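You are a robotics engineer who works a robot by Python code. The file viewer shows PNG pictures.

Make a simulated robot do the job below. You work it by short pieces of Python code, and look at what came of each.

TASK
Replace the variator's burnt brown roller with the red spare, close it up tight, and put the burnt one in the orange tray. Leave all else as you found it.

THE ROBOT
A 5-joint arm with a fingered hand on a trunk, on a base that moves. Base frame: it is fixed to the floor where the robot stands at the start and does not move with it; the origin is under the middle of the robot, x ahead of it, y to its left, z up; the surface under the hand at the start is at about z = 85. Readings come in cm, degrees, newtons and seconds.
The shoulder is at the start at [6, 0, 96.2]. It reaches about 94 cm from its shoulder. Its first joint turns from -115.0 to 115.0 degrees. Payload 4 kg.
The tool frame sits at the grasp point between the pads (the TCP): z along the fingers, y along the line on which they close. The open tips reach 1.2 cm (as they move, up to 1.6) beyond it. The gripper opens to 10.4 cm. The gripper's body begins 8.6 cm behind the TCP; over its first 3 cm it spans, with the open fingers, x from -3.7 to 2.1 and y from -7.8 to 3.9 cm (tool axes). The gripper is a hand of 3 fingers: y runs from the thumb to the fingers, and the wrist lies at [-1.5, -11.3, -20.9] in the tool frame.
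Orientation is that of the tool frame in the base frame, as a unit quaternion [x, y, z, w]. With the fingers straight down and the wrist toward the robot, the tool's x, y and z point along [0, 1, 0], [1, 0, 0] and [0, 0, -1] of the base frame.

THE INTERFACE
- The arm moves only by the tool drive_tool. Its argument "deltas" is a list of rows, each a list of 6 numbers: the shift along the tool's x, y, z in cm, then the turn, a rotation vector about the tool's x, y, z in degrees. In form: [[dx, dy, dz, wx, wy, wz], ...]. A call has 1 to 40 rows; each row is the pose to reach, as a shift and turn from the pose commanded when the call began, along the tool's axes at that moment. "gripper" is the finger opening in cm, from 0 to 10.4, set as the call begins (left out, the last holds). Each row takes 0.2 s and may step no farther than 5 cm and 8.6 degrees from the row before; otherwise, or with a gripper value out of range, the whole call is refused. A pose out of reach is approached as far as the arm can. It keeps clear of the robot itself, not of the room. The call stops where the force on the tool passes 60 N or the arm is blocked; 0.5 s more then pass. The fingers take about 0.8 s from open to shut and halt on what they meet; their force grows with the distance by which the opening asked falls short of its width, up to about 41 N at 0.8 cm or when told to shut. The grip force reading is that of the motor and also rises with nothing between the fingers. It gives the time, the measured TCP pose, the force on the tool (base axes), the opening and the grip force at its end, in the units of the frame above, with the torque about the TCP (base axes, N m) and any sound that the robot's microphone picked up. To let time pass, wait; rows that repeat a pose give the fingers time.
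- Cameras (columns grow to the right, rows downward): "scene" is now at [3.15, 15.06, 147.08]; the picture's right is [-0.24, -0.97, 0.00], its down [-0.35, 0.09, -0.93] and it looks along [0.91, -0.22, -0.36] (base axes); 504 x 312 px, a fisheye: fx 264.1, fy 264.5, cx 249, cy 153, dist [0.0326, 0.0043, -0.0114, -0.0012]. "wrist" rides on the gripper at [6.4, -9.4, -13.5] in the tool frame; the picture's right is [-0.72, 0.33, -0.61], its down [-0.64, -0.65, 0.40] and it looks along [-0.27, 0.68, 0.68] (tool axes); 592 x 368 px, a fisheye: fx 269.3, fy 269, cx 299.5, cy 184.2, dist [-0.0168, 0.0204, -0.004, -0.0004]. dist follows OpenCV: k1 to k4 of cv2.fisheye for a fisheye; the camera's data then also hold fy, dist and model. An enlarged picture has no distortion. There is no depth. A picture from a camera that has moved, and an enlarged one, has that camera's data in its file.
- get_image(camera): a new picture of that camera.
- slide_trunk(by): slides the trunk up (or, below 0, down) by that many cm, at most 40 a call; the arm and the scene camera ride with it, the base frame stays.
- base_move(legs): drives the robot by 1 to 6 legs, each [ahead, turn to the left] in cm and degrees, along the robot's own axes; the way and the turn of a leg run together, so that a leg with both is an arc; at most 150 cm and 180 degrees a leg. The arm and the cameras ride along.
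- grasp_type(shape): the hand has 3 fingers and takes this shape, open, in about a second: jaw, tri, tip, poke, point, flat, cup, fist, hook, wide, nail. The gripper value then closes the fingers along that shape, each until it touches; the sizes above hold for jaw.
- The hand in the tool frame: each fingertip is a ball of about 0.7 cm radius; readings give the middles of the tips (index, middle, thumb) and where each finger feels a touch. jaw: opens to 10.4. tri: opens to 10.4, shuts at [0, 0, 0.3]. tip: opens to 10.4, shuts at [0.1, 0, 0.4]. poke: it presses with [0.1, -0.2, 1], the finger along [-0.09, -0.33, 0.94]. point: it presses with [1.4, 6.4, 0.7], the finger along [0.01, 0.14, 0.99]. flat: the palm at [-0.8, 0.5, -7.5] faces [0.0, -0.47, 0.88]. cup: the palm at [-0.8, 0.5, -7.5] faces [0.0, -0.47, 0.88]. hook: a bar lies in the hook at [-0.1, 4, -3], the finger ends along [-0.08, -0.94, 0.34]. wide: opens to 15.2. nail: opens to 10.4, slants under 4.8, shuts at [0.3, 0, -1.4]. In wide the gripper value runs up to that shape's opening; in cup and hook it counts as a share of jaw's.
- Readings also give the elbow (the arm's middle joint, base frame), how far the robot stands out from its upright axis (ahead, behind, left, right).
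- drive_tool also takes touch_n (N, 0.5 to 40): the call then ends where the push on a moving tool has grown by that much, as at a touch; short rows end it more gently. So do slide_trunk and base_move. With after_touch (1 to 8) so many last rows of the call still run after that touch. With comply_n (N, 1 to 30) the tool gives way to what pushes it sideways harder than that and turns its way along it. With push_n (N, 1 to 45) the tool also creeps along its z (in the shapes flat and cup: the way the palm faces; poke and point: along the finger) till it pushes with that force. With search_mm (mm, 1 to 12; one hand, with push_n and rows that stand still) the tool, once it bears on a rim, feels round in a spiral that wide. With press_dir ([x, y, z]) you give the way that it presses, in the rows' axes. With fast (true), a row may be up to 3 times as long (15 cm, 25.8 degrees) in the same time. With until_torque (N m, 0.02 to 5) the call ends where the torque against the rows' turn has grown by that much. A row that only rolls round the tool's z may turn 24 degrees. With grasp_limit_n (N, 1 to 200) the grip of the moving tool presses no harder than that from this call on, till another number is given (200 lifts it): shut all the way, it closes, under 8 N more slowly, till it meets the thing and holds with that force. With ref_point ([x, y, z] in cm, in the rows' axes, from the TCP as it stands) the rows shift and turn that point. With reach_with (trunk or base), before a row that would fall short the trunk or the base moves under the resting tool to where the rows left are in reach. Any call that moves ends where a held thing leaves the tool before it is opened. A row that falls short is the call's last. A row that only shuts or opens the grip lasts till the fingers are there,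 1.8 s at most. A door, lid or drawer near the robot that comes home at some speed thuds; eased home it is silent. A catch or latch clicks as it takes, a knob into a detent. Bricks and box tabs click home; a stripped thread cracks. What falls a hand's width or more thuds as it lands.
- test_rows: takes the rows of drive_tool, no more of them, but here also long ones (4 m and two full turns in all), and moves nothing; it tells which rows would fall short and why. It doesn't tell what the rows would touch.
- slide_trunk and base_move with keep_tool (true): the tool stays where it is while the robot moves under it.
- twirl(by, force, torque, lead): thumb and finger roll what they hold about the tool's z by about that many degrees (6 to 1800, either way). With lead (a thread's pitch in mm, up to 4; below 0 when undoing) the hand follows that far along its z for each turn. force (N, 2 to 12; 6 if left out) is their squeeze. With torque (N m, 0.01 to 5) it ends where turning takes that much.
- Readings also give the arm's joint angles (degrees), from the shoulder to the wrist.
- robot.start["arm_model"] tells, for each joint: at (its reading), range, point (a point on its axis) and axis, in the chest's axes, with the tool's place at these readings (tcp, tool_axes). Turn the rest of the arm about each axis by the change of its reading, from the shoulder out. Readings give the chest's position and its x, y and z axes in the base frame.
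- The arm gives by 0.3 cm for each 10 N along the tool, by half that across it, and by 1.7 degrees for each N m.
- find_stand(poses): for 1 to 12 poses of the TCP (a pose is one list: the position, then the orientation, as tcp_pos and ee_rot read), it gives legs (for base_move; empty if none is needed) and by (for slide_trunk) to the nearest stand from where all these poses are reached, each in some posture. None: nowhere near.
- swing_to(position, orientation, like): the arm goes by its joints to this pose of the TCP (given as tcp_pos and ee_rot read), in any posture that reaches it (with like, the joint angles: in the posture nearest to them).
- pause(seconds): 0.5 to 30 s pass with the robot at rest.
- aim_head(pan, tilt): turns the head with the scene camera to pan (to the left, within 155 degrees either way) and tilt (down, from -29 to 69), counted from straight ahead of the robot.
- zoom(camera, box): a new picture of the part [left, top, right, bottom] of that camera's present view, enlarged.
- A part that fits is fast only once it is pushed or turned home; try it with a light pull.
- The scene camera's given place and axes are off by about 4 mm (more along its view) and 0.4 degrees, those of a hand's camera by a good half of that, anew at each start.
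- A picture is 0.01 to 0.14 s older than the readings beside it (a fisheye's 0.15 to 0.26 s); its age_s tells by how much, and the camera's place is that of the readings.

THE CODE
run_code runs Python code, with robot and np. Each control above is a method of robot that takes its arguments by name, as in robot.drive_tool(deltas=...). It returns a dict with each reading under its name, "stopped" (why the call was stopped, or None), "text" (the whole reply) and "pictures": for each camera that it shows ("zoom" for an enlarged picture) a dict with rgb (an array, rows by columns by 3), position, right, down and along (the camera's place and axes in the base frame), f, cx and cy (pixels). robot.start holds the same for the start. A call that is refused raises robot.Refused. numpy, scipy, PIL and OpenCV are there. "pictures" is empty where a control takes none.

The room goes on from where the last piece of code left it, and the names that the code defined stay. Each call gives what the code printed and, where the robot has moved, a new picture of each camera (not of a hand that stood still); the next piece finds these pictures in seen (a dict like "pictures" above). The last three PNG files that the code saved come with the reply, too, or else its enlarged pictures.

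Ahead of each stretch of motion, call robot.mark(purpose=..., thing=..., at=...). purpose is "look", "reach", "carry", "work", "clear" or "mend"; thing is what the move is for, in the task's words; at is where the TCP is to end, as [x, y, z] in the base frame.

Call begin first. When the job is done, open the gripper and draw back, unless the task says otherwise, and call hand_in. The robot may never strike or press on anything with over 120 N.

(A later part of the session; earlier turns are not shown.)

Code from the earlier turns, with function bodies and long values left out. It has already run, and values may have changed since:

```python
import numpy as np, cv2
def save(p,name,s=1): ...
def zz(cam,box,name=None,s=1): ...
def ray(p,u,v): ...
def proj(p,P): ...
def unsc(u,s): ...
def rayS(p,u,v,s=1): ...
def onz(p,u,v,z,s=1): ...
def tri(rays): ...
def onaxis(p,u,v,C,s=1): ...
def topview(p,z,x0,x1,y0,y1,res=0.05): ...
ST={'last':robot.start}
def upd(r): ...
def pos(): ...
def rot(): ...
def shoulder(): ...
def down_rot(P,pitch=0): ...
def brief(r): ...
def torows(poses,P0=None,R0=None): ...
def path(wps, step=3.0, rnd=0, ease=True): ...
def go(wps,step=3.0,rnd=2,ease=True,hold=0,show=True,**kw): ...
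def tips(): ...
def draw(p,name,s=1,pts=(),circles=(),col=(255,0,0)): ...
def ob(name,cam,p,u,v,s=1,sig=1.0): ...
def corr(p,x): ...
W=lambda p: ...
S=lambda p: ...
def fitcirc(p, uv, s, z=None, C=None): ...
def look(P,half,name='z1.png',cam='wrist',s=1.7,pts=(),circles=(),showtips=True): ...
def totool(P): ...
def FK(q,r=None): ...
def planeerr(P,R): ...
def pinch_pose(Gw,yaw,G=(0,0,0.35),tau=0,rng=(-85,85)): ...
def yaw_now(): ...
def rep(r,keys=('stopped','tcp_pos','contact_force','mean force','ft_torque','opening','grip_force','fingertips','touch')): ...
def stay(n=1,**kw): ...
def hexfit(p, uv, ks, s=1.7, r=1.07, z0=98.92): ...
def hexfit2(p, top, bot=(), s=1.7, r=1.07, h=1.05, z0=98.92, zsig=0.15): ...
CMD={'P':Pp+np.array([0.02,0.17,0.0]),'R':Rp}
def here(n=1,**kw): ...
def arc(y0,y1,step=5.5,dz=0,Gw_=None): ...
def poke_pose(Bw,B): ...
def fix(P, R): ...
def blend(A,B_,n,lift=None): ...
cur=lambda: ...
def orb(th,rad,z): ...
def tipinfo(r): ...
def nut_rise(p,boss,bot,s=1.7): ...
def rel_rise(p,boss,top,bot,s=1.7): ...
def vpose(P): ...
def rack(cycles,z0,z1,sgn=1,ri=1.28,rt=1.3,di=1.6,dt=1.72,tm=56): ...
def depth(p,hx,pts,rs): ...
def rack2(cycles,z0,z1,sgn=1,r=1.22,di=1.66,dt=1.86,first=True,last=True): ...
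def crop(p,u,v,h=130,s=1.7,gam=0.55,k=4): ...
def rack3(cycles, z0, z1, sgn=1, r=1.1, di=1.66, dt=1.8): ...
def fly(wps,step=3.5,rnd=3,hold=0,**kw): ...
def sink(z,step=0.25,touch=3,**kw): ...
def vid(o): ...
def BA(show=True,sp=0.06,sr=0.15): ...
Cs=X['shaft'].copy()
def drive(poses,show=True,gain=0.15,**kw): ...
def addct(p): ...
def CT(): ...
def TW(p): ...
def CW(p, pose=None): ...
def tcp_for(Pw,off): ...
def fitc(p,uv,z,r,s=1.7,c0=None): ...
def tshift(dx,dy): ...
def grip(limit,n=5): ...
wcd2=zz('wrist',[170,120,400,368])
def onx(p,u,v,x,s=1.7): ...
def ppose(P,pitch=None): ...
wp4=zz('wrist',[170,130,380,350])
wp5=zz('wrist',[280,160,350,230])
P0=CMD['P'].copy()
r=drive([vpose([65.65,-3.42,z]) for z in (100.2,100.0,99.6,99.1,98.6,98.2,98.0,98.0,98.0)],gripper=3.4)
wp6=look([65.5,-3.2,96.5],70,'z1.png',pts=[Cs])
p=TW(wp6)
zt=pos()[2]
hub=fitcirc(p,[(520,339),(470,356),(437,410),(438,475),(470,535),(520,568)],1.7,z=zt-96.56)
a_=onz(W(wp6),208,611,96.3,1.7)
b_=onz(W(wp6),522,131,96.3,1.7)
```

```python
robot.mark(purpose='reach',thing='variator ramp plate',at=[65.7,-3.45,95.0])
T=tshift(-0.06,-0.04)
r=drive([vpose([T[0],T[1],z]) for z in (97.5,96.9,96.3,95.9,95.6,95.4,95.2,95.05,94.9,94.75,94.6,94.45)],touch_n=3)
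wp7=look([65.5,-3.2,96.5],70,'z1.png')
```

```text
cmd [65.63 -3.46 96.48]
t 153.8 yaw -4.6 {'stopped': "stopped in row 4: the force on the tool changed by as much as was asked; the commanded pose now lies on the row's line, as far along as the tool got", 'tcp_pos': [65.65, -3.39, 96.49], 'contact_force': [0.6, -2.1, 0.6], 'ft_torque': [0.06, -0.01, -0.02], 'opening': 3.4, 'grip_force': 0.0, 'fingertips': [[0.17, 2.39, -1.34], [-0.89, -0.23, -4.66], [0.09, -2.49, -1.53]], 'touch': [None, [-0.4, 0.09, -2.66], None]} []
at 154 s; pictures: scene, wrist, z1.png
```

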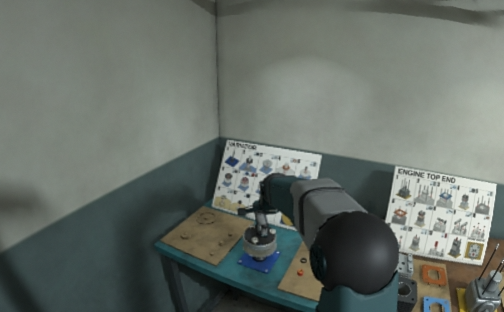

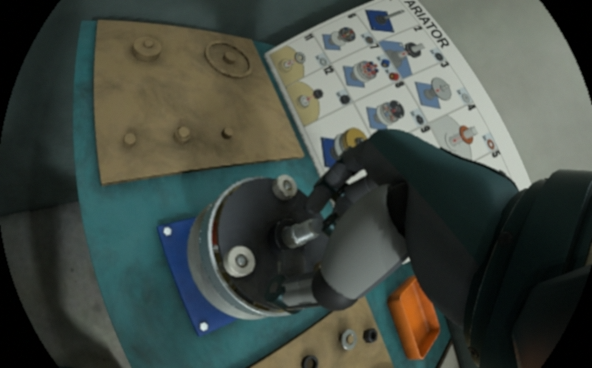

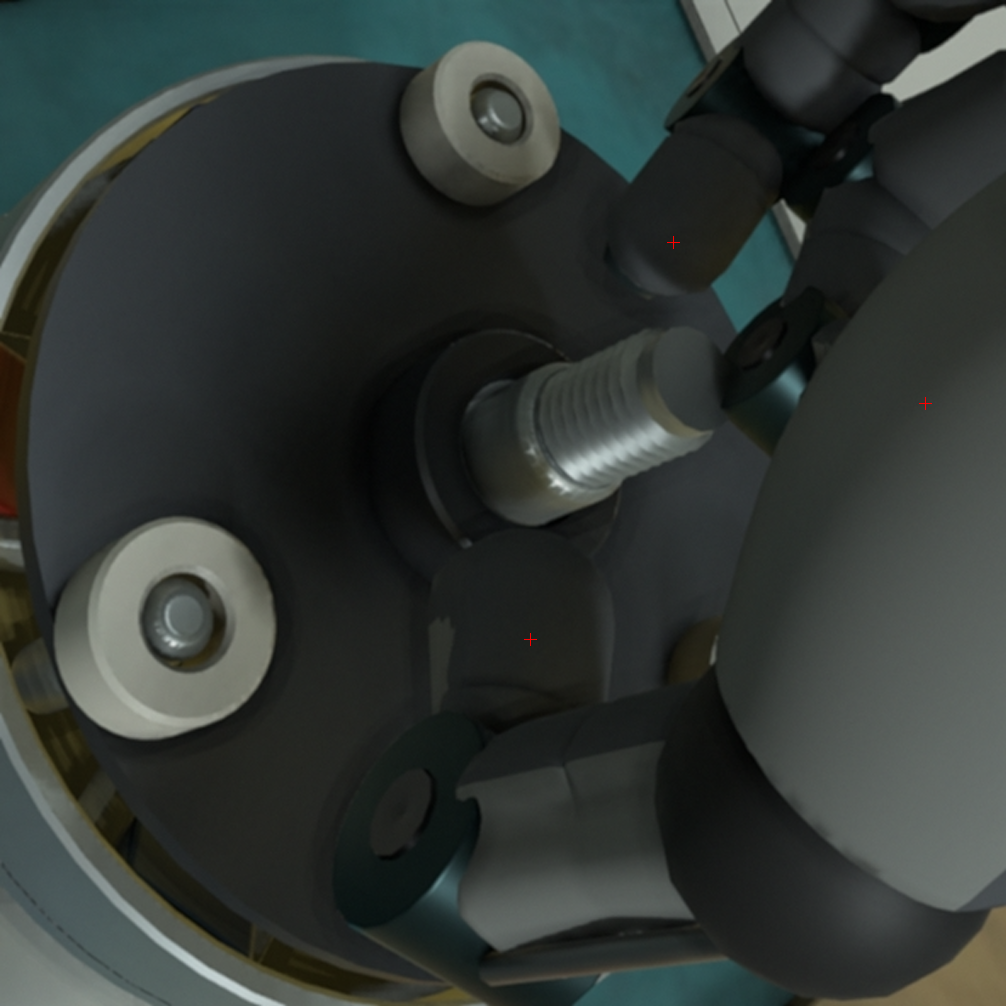

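```python
GN=np.array([0.22,-0.04,-0.8]); DY=-5.2
def vyaw(P):
    y=down_rot(P).apply([0,1,0]); return np.degrees(np.arctan2(y[1],y[0]))
def lpose(Gw,dy=None,G_=None):
    Gw=np.array(Gw,float); return pinch_pose(Gw,vyaw(Gw)+(DY if dy is None else dy),GN if G_ is None else G_)[:2]
def gnow(G_=None): return CMD['P']+CMD['R'].apply(GN if G_ is None else G_)
g0=CMD['P']+CMD['R'].apply([0.2,-0.04,-0.8]); print(g0)
HUBC=g0[:2].copy()
ps=[lpose([*HUBC,g0[2]],DY/2),lpose([*HUBC,g0[2]-0.1])]+[lpose([*HUBC,z]) for z in (96.9,96.6,96.35,96.15,96.0,95.85,95.7,95.55,95.4,95.25)]
r=drive(ps,touch_n=3.5); print(gnow())
wp8=look([65.5,-3.2,96.5],70,'z1.png')
```

```text
[65.61 -3.26 97.28]
   cmd [65.62 -3.44 95.  ]
t 156.6 yaw -9.5 {'stopped': "stopped in row 12: the force on the tool changed by as much as was asked; the commanded pose now lies on the row's line, as far along as the tool got", 'tcp_pos': [65.66, -3.5, 95.0], 'contact_force': [0.3, -1.6, 1.5], 'ft_torque': [0.03, -0.01, 0.02], 'opening': 3.38, 'grip_force': 0.1, 'fingertips': [[0.17, 2.39, -1.34], [-0.83, -0.37, -4.62], [0.09, -2.49, -1.53]], 'touch': [[0.58, 2.02, -0.74], [-0.32, 0.07, -2.71], [-0.33, -2.73, -0.7]]} []
[65.61 -3.26 95.81]
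at 157 s; pictures: scene, wrist, z1.png
```

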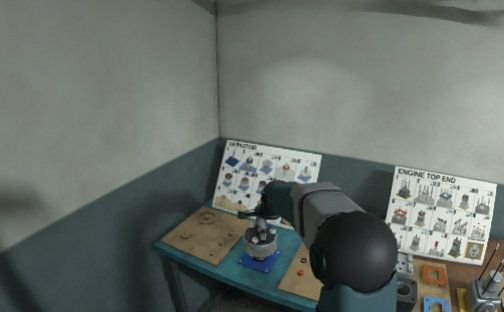

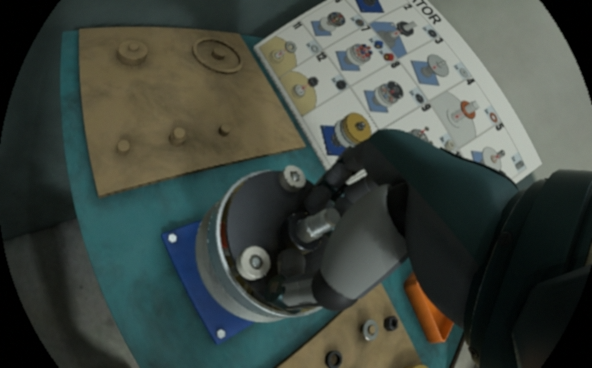

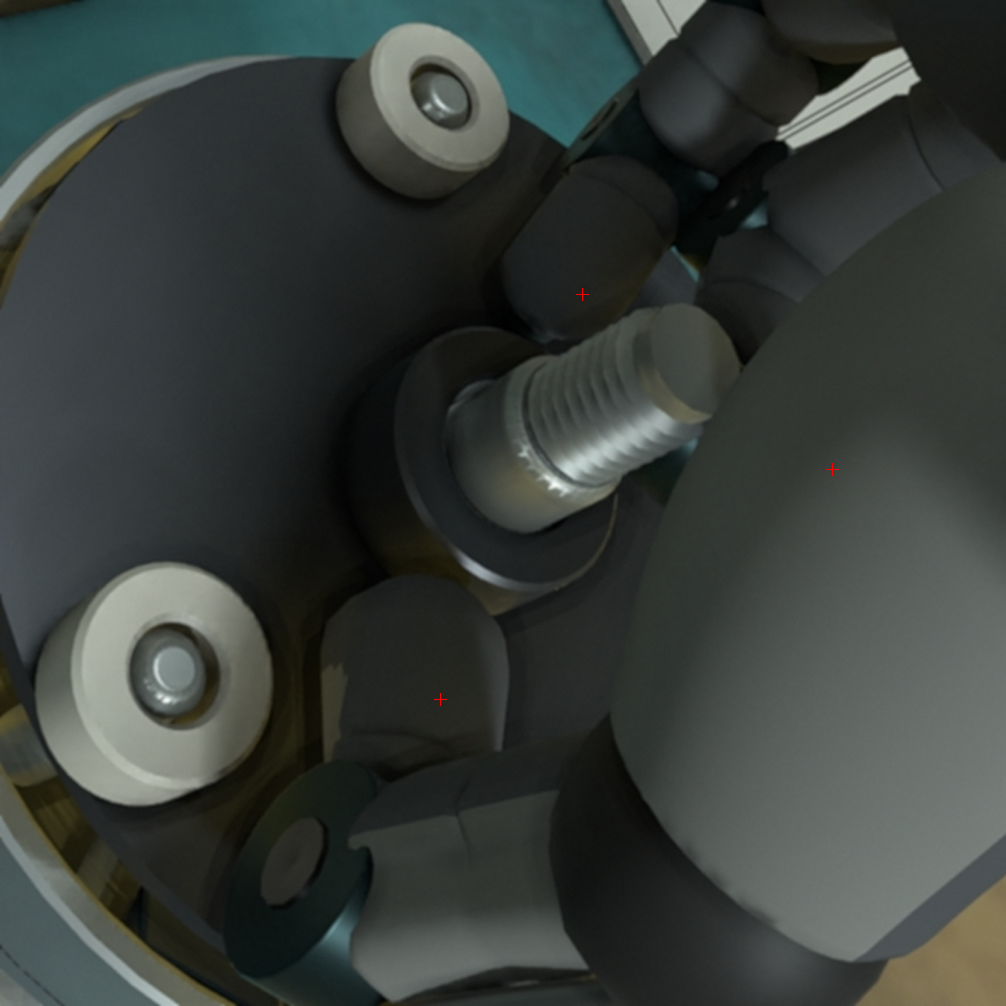

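```python
r=grip(14,5)
PL_GRIP=dict(tcp=pos(),cmd=CMD['P'].copy(),g=gnow(),r=ST['last'])
wp9=look([65.5,-3.2,96.5],70,'z1.png')
robot.mark(purpose='carry',thing='variator ramp plate',at=[43.5,-23.5,86.5])
g0=gnow()
r=drive([lpose(g0+[0,0,dz]) for dz in (0.1,0.25,0.4,0.55,0.7,0.7,0.7,0.7)],touch_n=8)
wp10=look([65.5,-3.2,97],70,'z2.png')
sp10=look(Cs-[0,0,3],22,'z3.png','scene',2,showtips=False)
```

```text
err [-0.01 -0.04  0.02] [ 0.04 -0.21 -0.19]
t 158.1 yaw -9.5 {'tcp_pos': [65.61, -3.48, 95.02], 'contact_force': [-1.0, -1.8, 2.1], 'mean force': [0.07, -1.24, 1.16], 'ft_torque': [0.01, 0.0, 0.0], 'opening': 1.84, 'grip_force': 11.5, 'fingertips': [[0.28, 1.59, -1.36], [-0.9, -0.4, -5.17], [0.19, -1.89, -1.53]], 'touch': [[-0.15, 1.09, -0.91], None, [0.02, -1.36, -1.1]]} []
   err [-0.13  0.1   0.03] [ 0.04 -0.21 -0.2 ]
t 159.9 yaw -9.5 {'tcp_pos': [65.49, -3.34, 95.73], 'contact_force': [-2.6, -0.9, -2.2], 'mean force': [-2.89, -0.95, -1.85], 'ft_torque': [0.04, 0.0, 0.02], 'opening': 1.81, 'grip_force': 14.4, 'fingertips': [[0.27, 1.61, -1.33], [-0.87, -0.14, -5.88], [0.28, -1.81, -1.52]], 'touch': [[-0.06, 1.05, -0.89], None, [-0.03, -1.32, -1.02]]} []
at 160 s; pictures: scene, wrist, z1.png, z2.png, z3.png
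```

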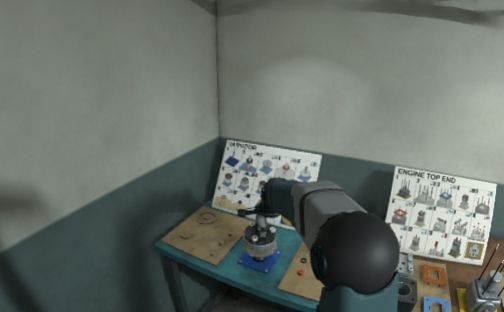

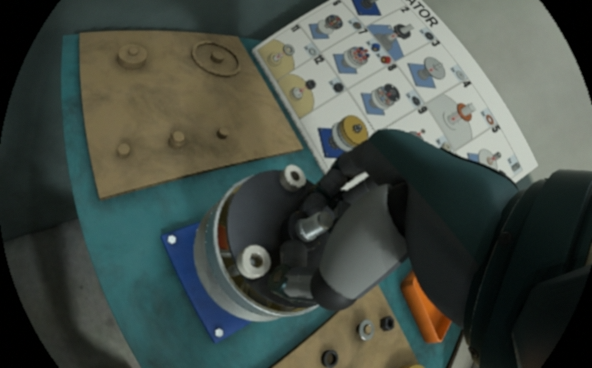

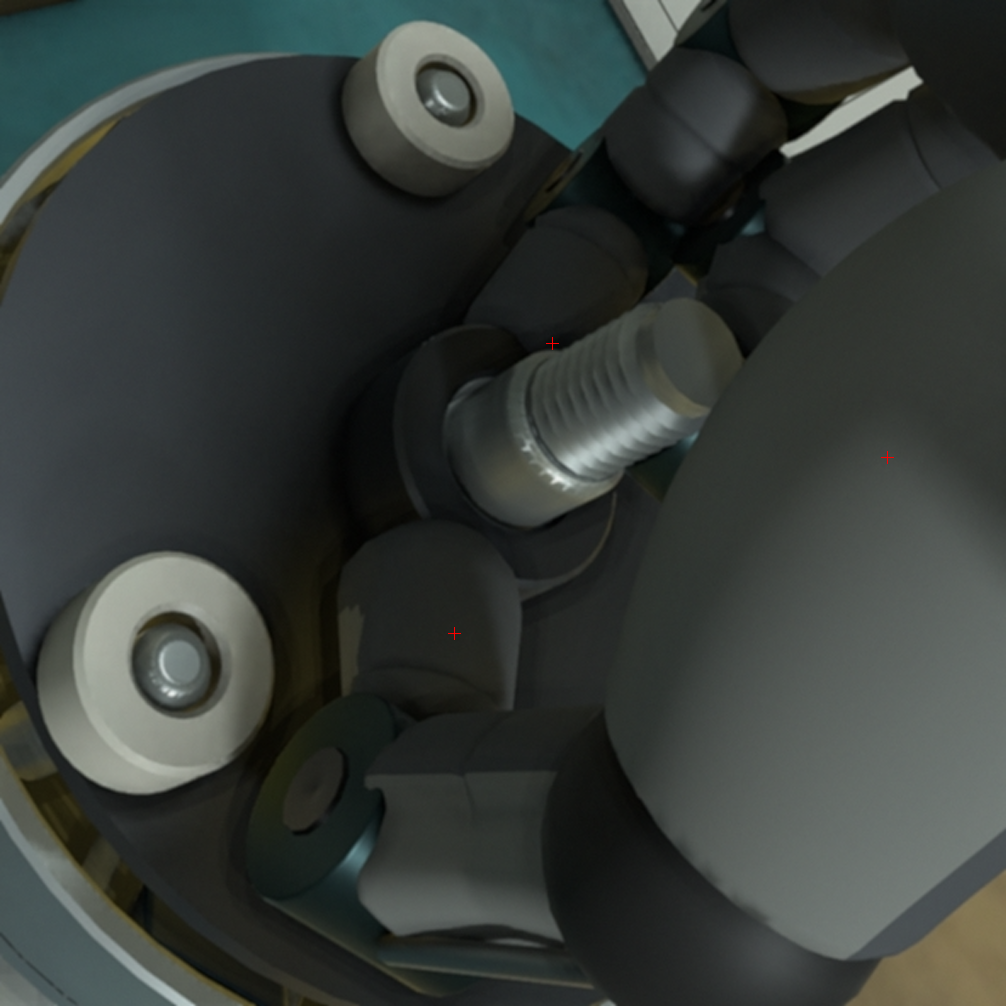

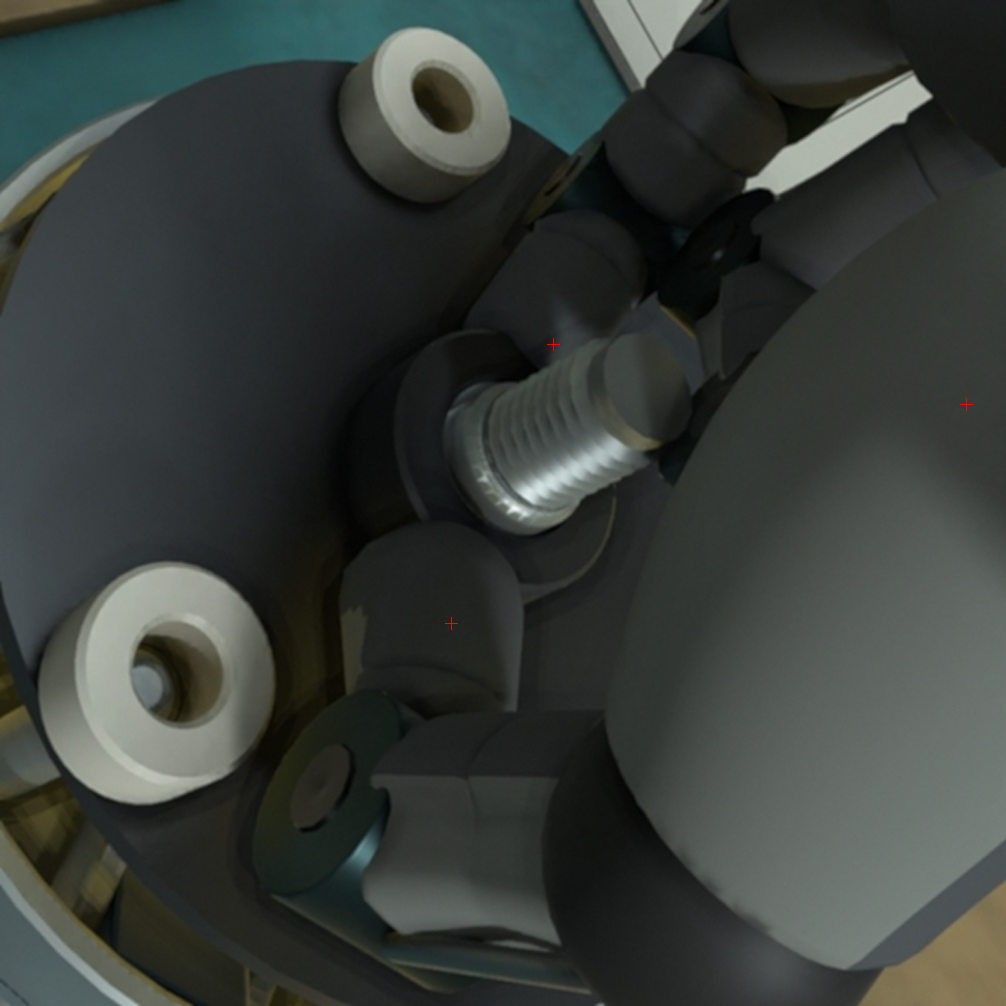

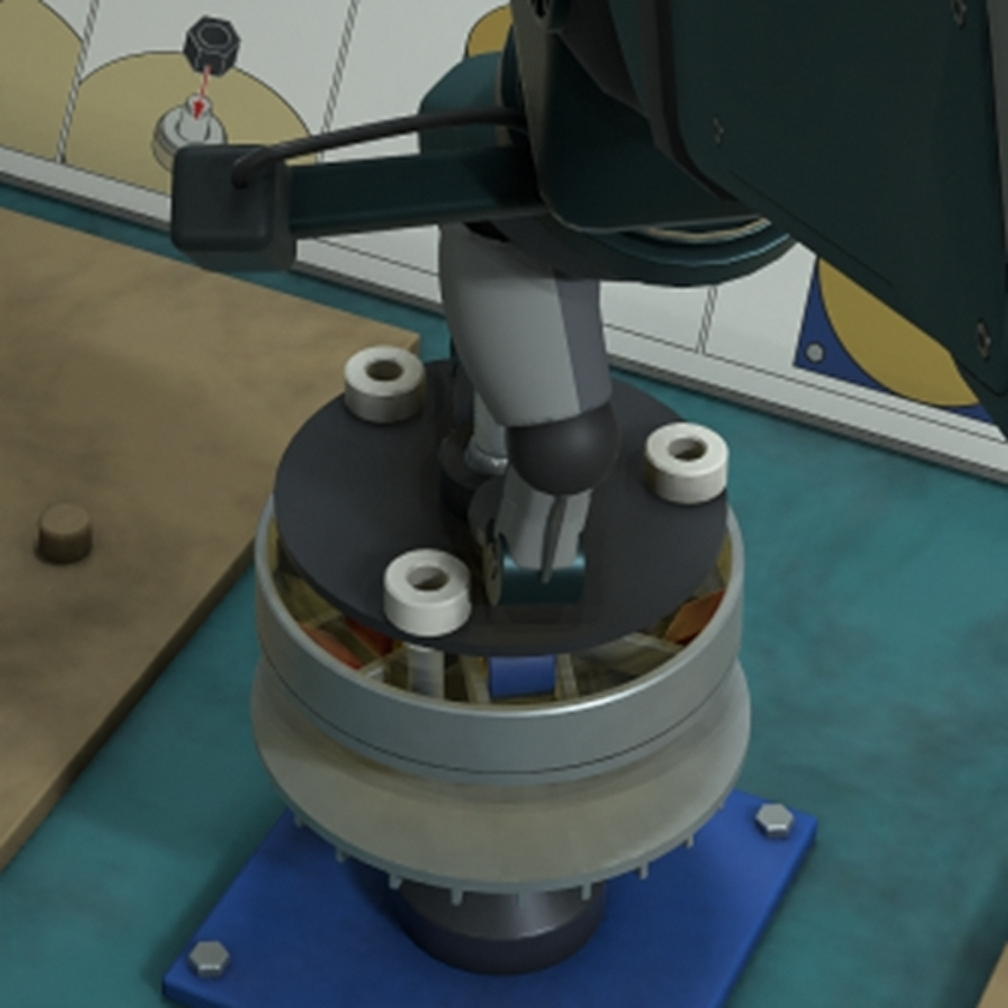

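```python
draw(W(wcd2),'z3.png',1.7,circles=[([54.71,-32.49,88.33],1.45),([54.71,-32.49,87.65],5.45)])
g0=gnow()
r=drive([lpose(g0+[dx,dy,dz]) for dx,dy,dz in ((-0.07,-0.02,0.25),(-0.1,-0.03,0.6),(-0.1,-0.03,1.1),(-0.1,-0.03,1.7),(-0.1,-0.03,2.4),(-0.1,-0.03,3.2),(-0.1,-0.03,4.0),(-0.1,-0.03,4.6),(-0.1,-0.03,5.0))],touch_n=8)
wp11=zz('wrist',[170,130,380,350]); draw(TW(wp11),'z1.png',1.7)
sp11=look(Cs-[0,0,2],22,'z2.png','scene',2,showtips=False)
G_ABOVE=gnow().copy()
```

```text
err [-0.01  0.18  0.04] [ 0.05 -0.21 -0.23]
t 162.5 yaw -9.5 {'tcp_pos': [65.51, -3.29, 100.74], 'contact_force': [0.2, 0.1, -1.7], 'ft_torque': [0.0, -0.01, 0.0], 'opening': 1.81, 'grip_force': 13.7, 'fingertips': [[0.27, 1.61, -1.33], [-0.87, -0.14, -5.88], [0.28, -1.81, -1.52]], 'touch': [[-0.07, 1.22, -0.91], None, [0.07, -1.25, -0.99]]} []
at 162 s; pictures: scene, wrist, z3.png, z1.png, z2.png
```

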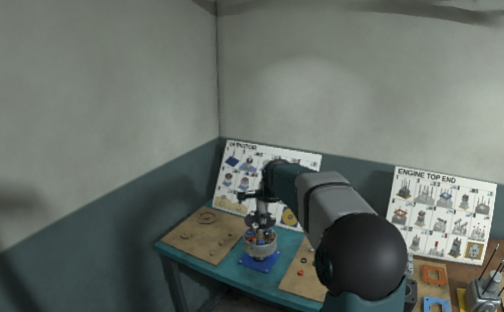

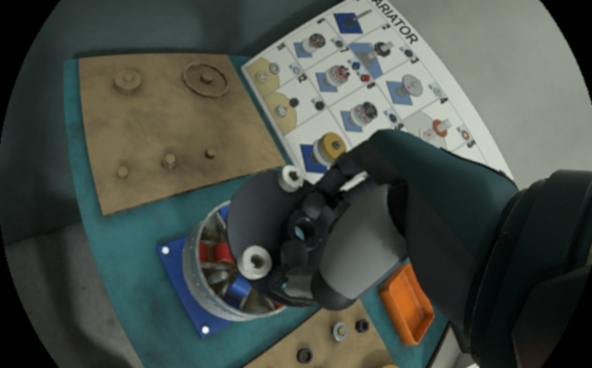

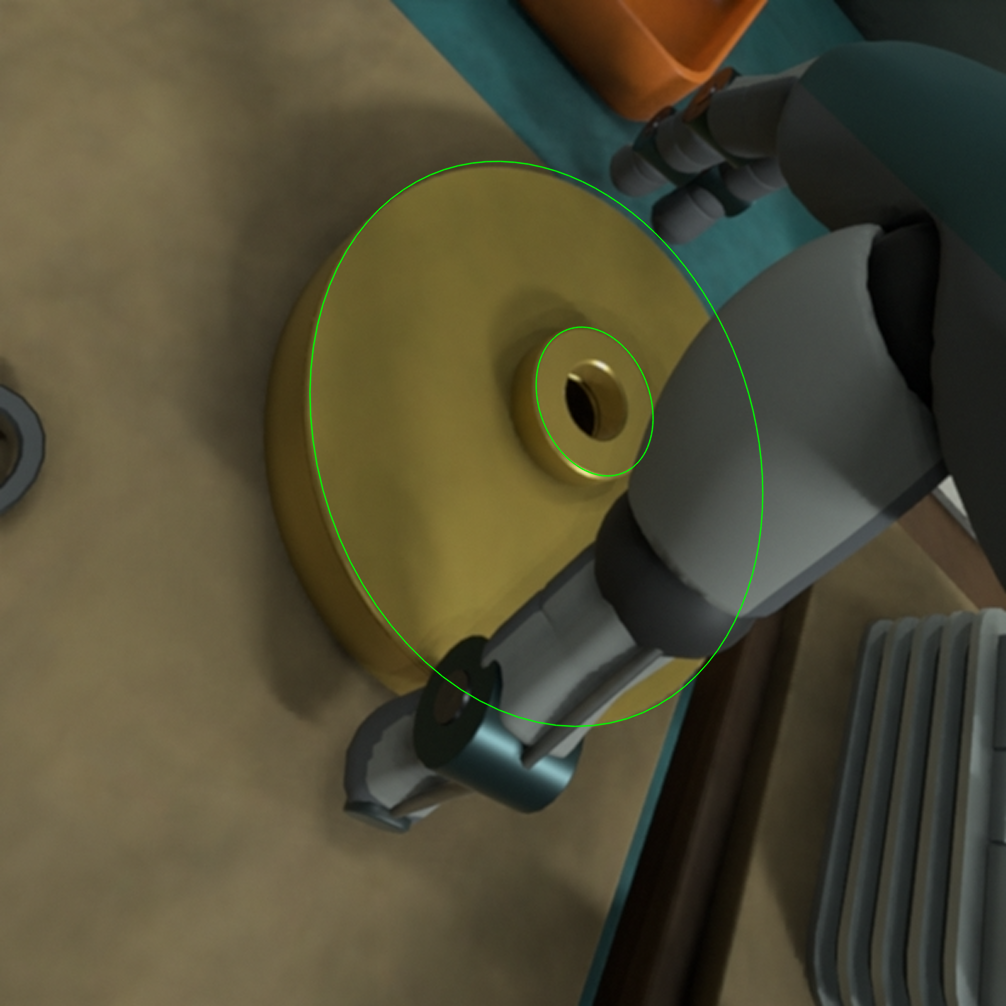

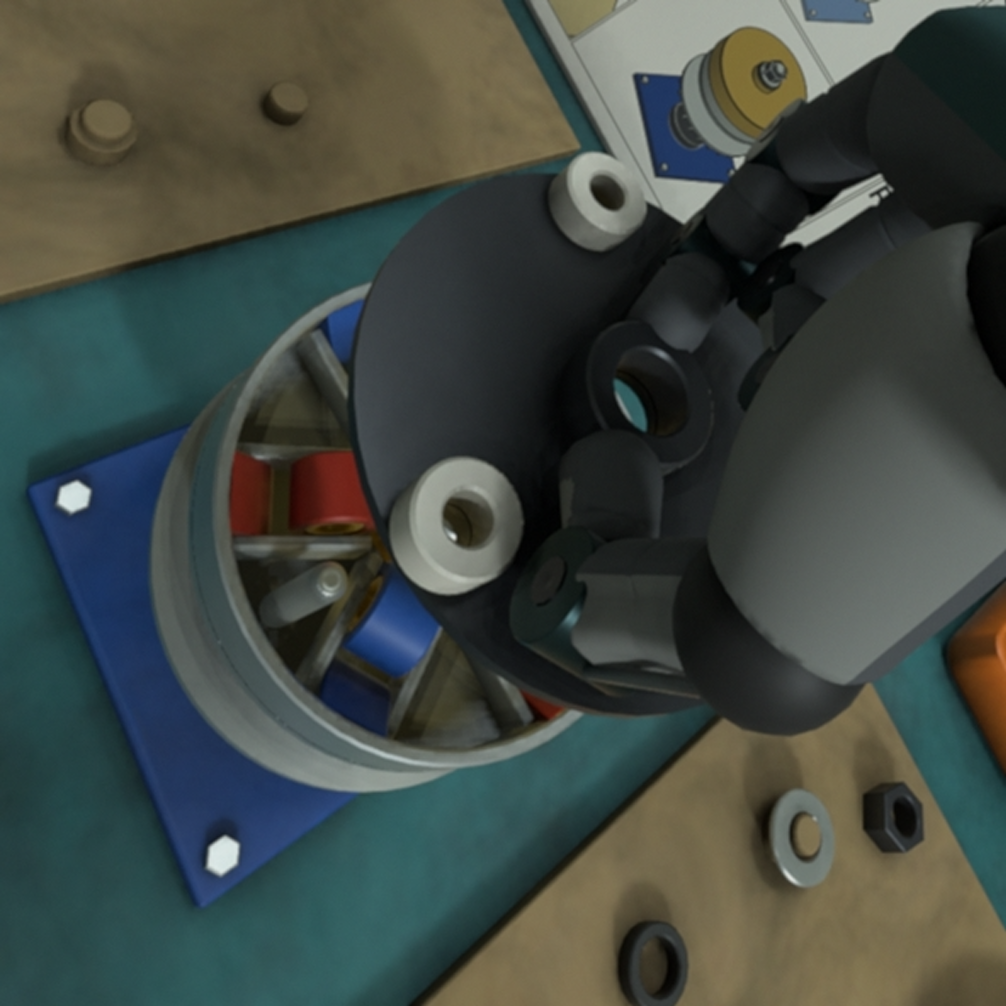

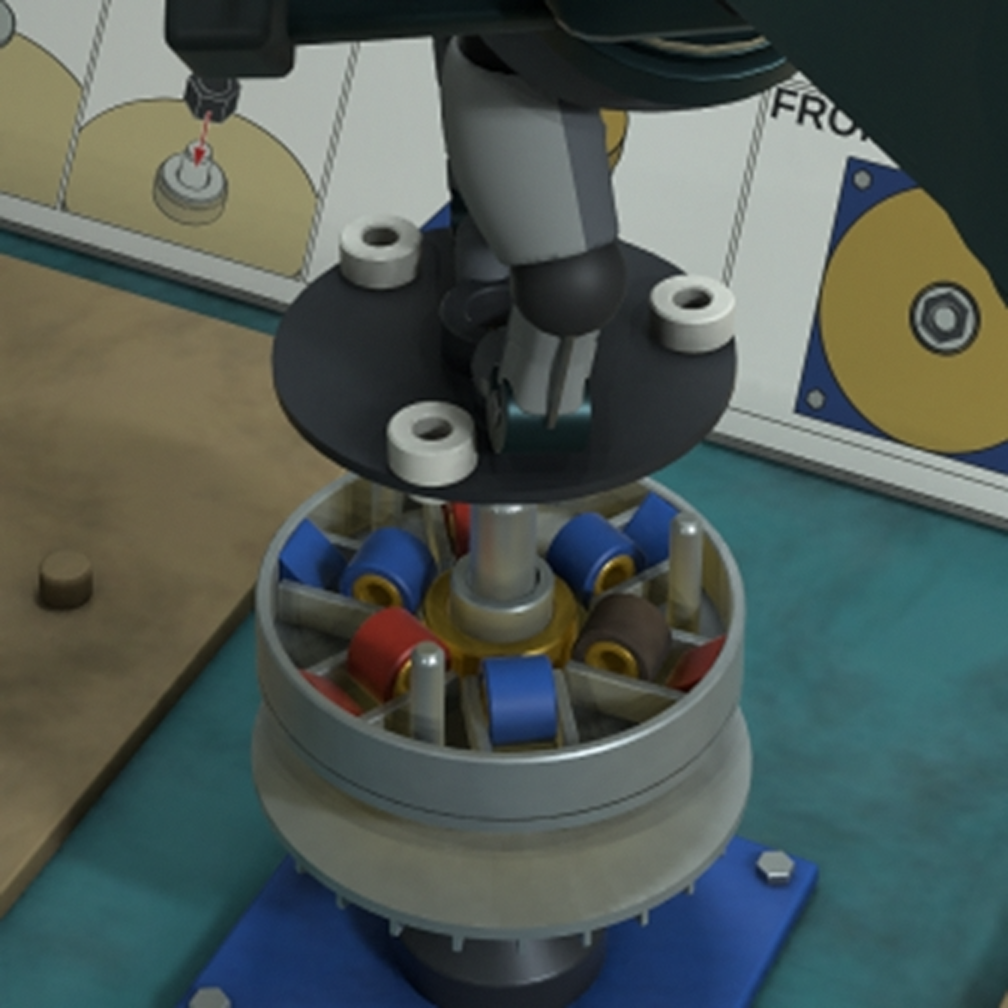

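```python
wro=zz('wrist',[180,200,300,330])
PLP=np.array([54.68,-32.45])
def lfly(wps,step=3.0,rnd=4,hold=0,**kw):
    ps=path([gnow()]+list(wps),step,rnd,True); ps+=[ps[-1]]*hold
    return drive([lpose(P) for P in ps],**kw)
def lsink(z,step=0.18,touch=3,**kw):
    P=gnow(); n=int(np.ceil(abs(P[2]-z)/step))
    return drive([lpose([P[0],P[1],P[2]+(z-P[2])*i/n]) for i in range(1,n+1)],touch_n=touch,**kw)
robot.mark(purpose='carry',thing='variator ramp plate',at=[54.6,-32.6,88.0])
r=lfly([[63,-14,101.6],[*PLP,97],[*PLP,90.0]],step=2.8,rnd=6)
r=lsink(88.2,0.18,2.5); print(gnow())
wp12=zz('wrist',[170,130,380,350]); draw(TW(wp12),'z1.png',1.7)
sro=look(Cs-[0,0,4],22,'z2.png','scene',2,showtips=False)
sp12=look(pos(),22,'z3.png','scene',2,showtips=False)
```

```text
err [ 0.03  0.02 -0.12] [0.36 0.05 0.18]
t 166.9 yaw -40.4 {'tcp_pos': [54.63, -32.59, 89.07], 'contact_force': [0.5, -0.2, -1.3], 'ft_torque': [-0.04, -0.02, -0.01], 'opening': 1.81, 'grip_force': 14.3, 'fingertips': [[0.27, 1.61, -1.33], [-0.87, -0.14, -5.88], [0.28, -1.81, -1.52]], 'touch': [[-0.13, 1.17, -0.92], None, [-0.13, -1.29, -0.99]]} []
   cmd [ 54.61 -32.6   88.31]
t 169.0 yaw -40.4 {'stopped': "stopped in row 8: the force on the tool changed by as much as was asked; the commanded pose now lies on the row's line, as far along as the tool got", 'tcp_pos': [54.64, -32.63, 88.31], 'contact_force': [-0.4, 0.1, -1.5], 'ft_torque': [-0.03, -0.02, 0.01], 'opening': 1.86, 'grip_force': 13.2, 'fingertips': [[0.27, 1.61, -1.33], [-0.87, -0.14, -5.88], [0.28, -1.81, -1.52]], 'touch': [[0.03, 1.19, -0.96], None, [-0.1, -1.34, -1.01]]} []
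[ 54.69 -32.45  89.12]
at 169 s; pictures: scene, wrist, z1.png, z2.png, z3.png
```

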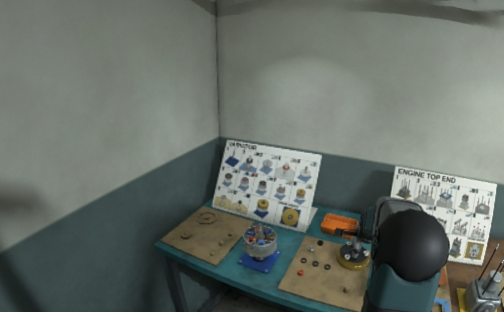

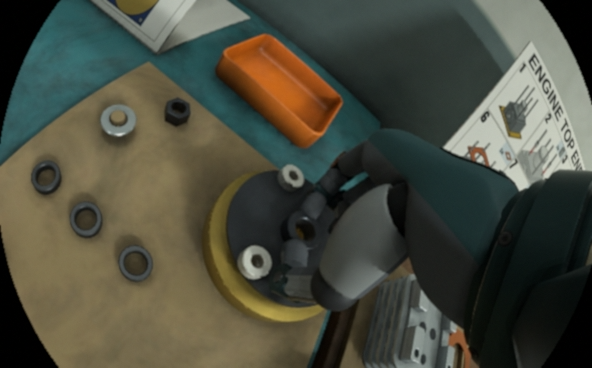

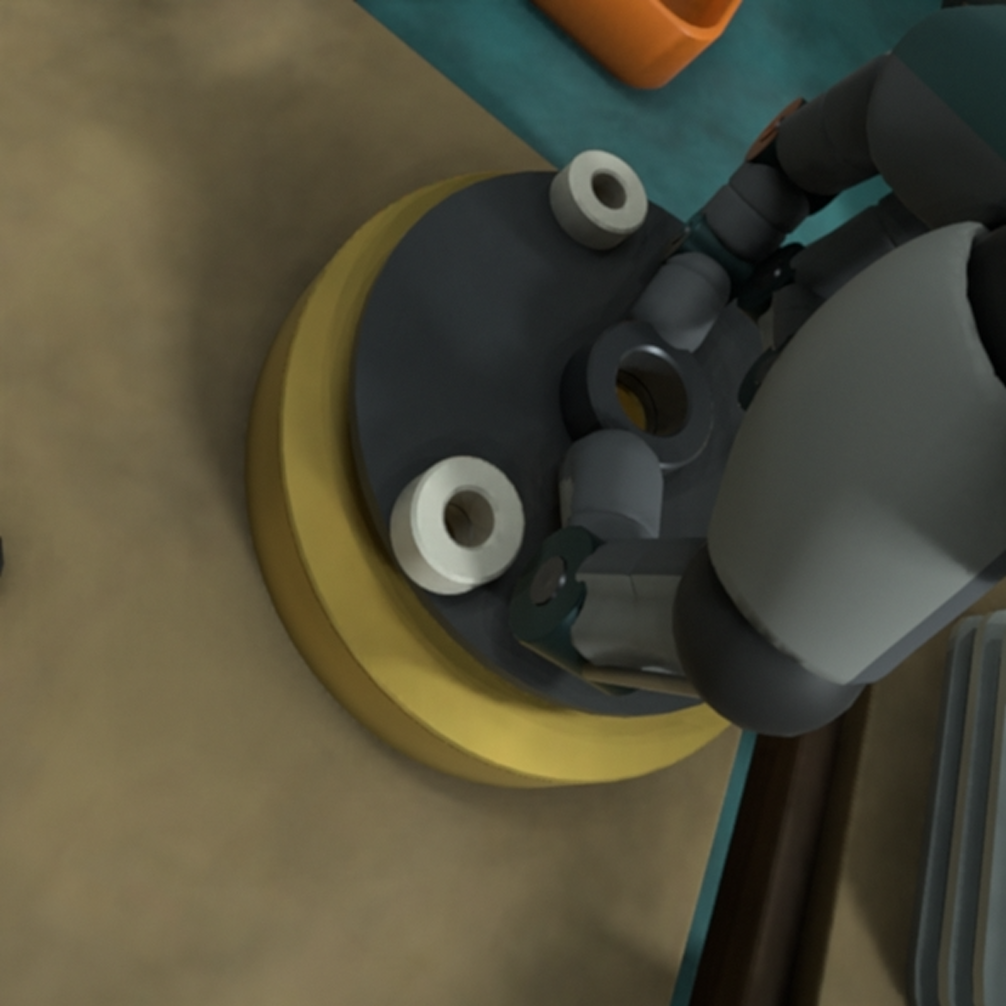

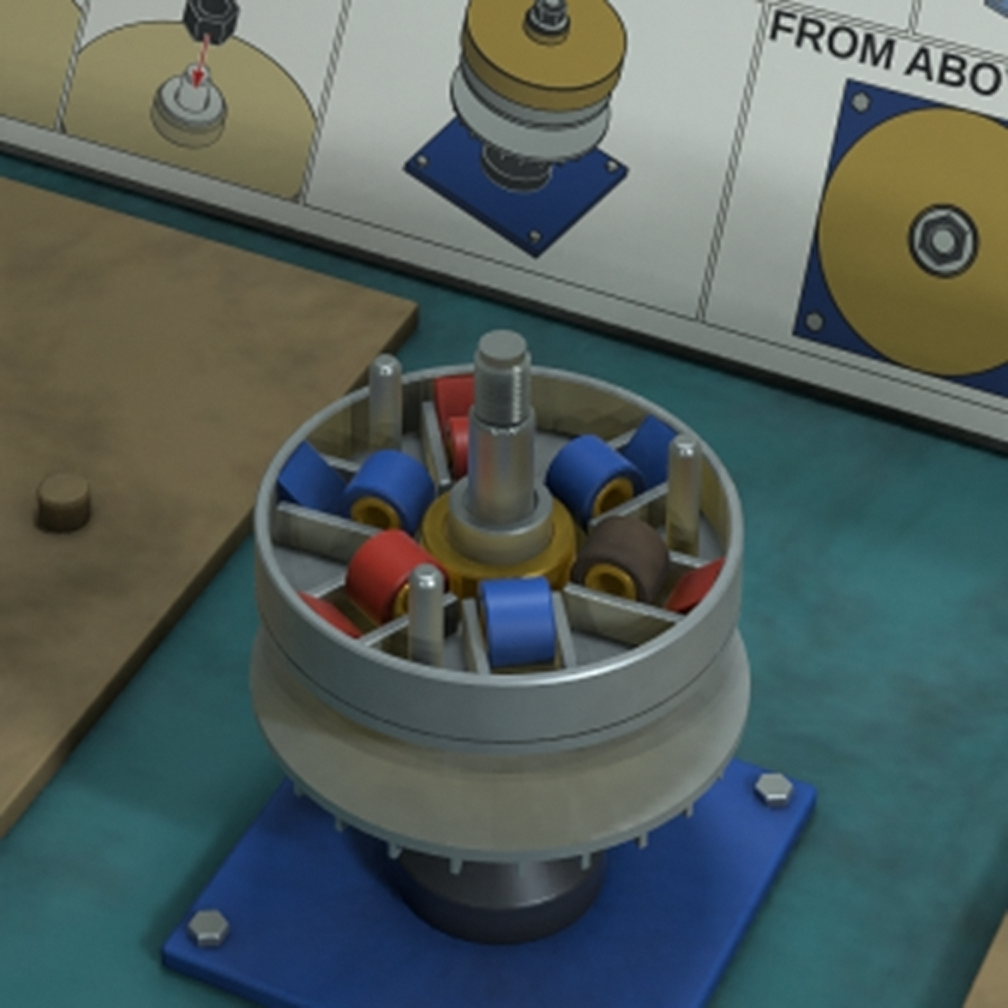

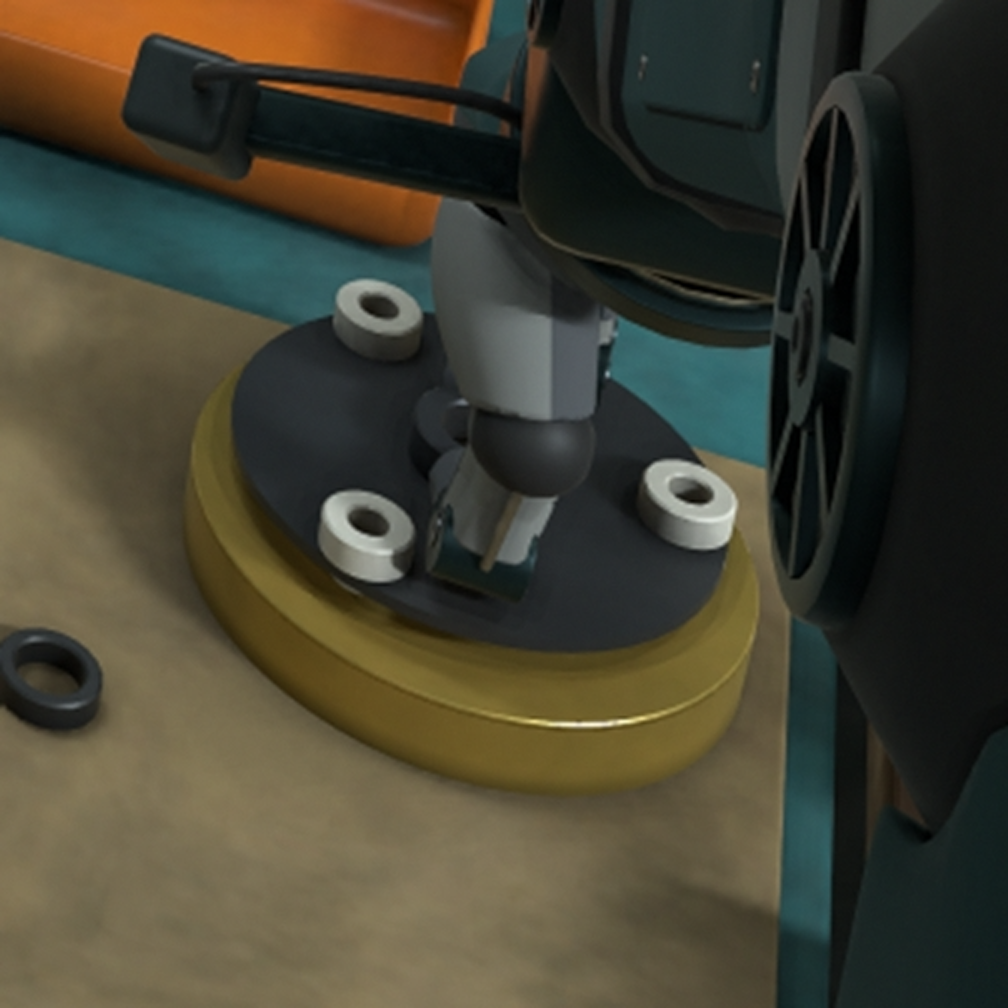

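```python
g0=gnow()
r=drive([lpose(g0+[0,0,-0.12])]*3)
PL_DOWN=dict(g=gnow().copy(),tcp=pos())
robot.mark(purpose='clear',thing='variator ramp plate',at=[54.6,-32.6,93])
r=here(3,gripper=3.3)
wp13=zz('wrist',[170,130,380,350]); draw(TW(wp13),'z1.png',1.7)
sro2=zz('scene',[250,222,282,254]); draw(S(sro2),'z2.png',2)
draw(W(wro),'z3.png',1.7)
```

```text
err [ 0.19 -0.04  0.02] [0.25 0.   0.15]
t 169.6 yaw -40.4 {'tcp_pos': [54.8, -32.64, 88.21], 'contact_force': [0.6, -0.8, 1.4], 'mean force': [1.09, -0.42, 1.61], 'ft_torque': [-0.04, -0.07, -0.01], 'opening': 1.87, 'grip_force': 13.7, 'fingertips': [[0.27, 1.61, -1.33], [-0.87, -0.14, -5.88], [0.28, -1.81, -1.52]], 'touch': [[-0.12, 1.18, -0.89], None, [-0.05, -1.27, -1.0]]} []
   err [-0.05 -0.02 -0.11] [ 0.26 -0.1   0.13]
t 171.3 yaw -40.4 {'tcp_pos': [54.58, -32.63, 88.08], 'contact_force': [0.4, 0.6, 2.5], 'mean force': [-0.11, 0.17, 1.28], 'ft_torque': [0.0, -0.04, -0.02], 'opening': 3.16, 'grip_force': 0.0, 'fingertips': [[0.12, 2.21, -1.47], [-0.93, -0.41, -4.79], [0.17, -2.26, -1.6]], 'touch': [[0.52, 1.81, -0.68], None, None]} []
at 171 s; pictures: scene, wrist, z1.png, z2.png, z3.png
```

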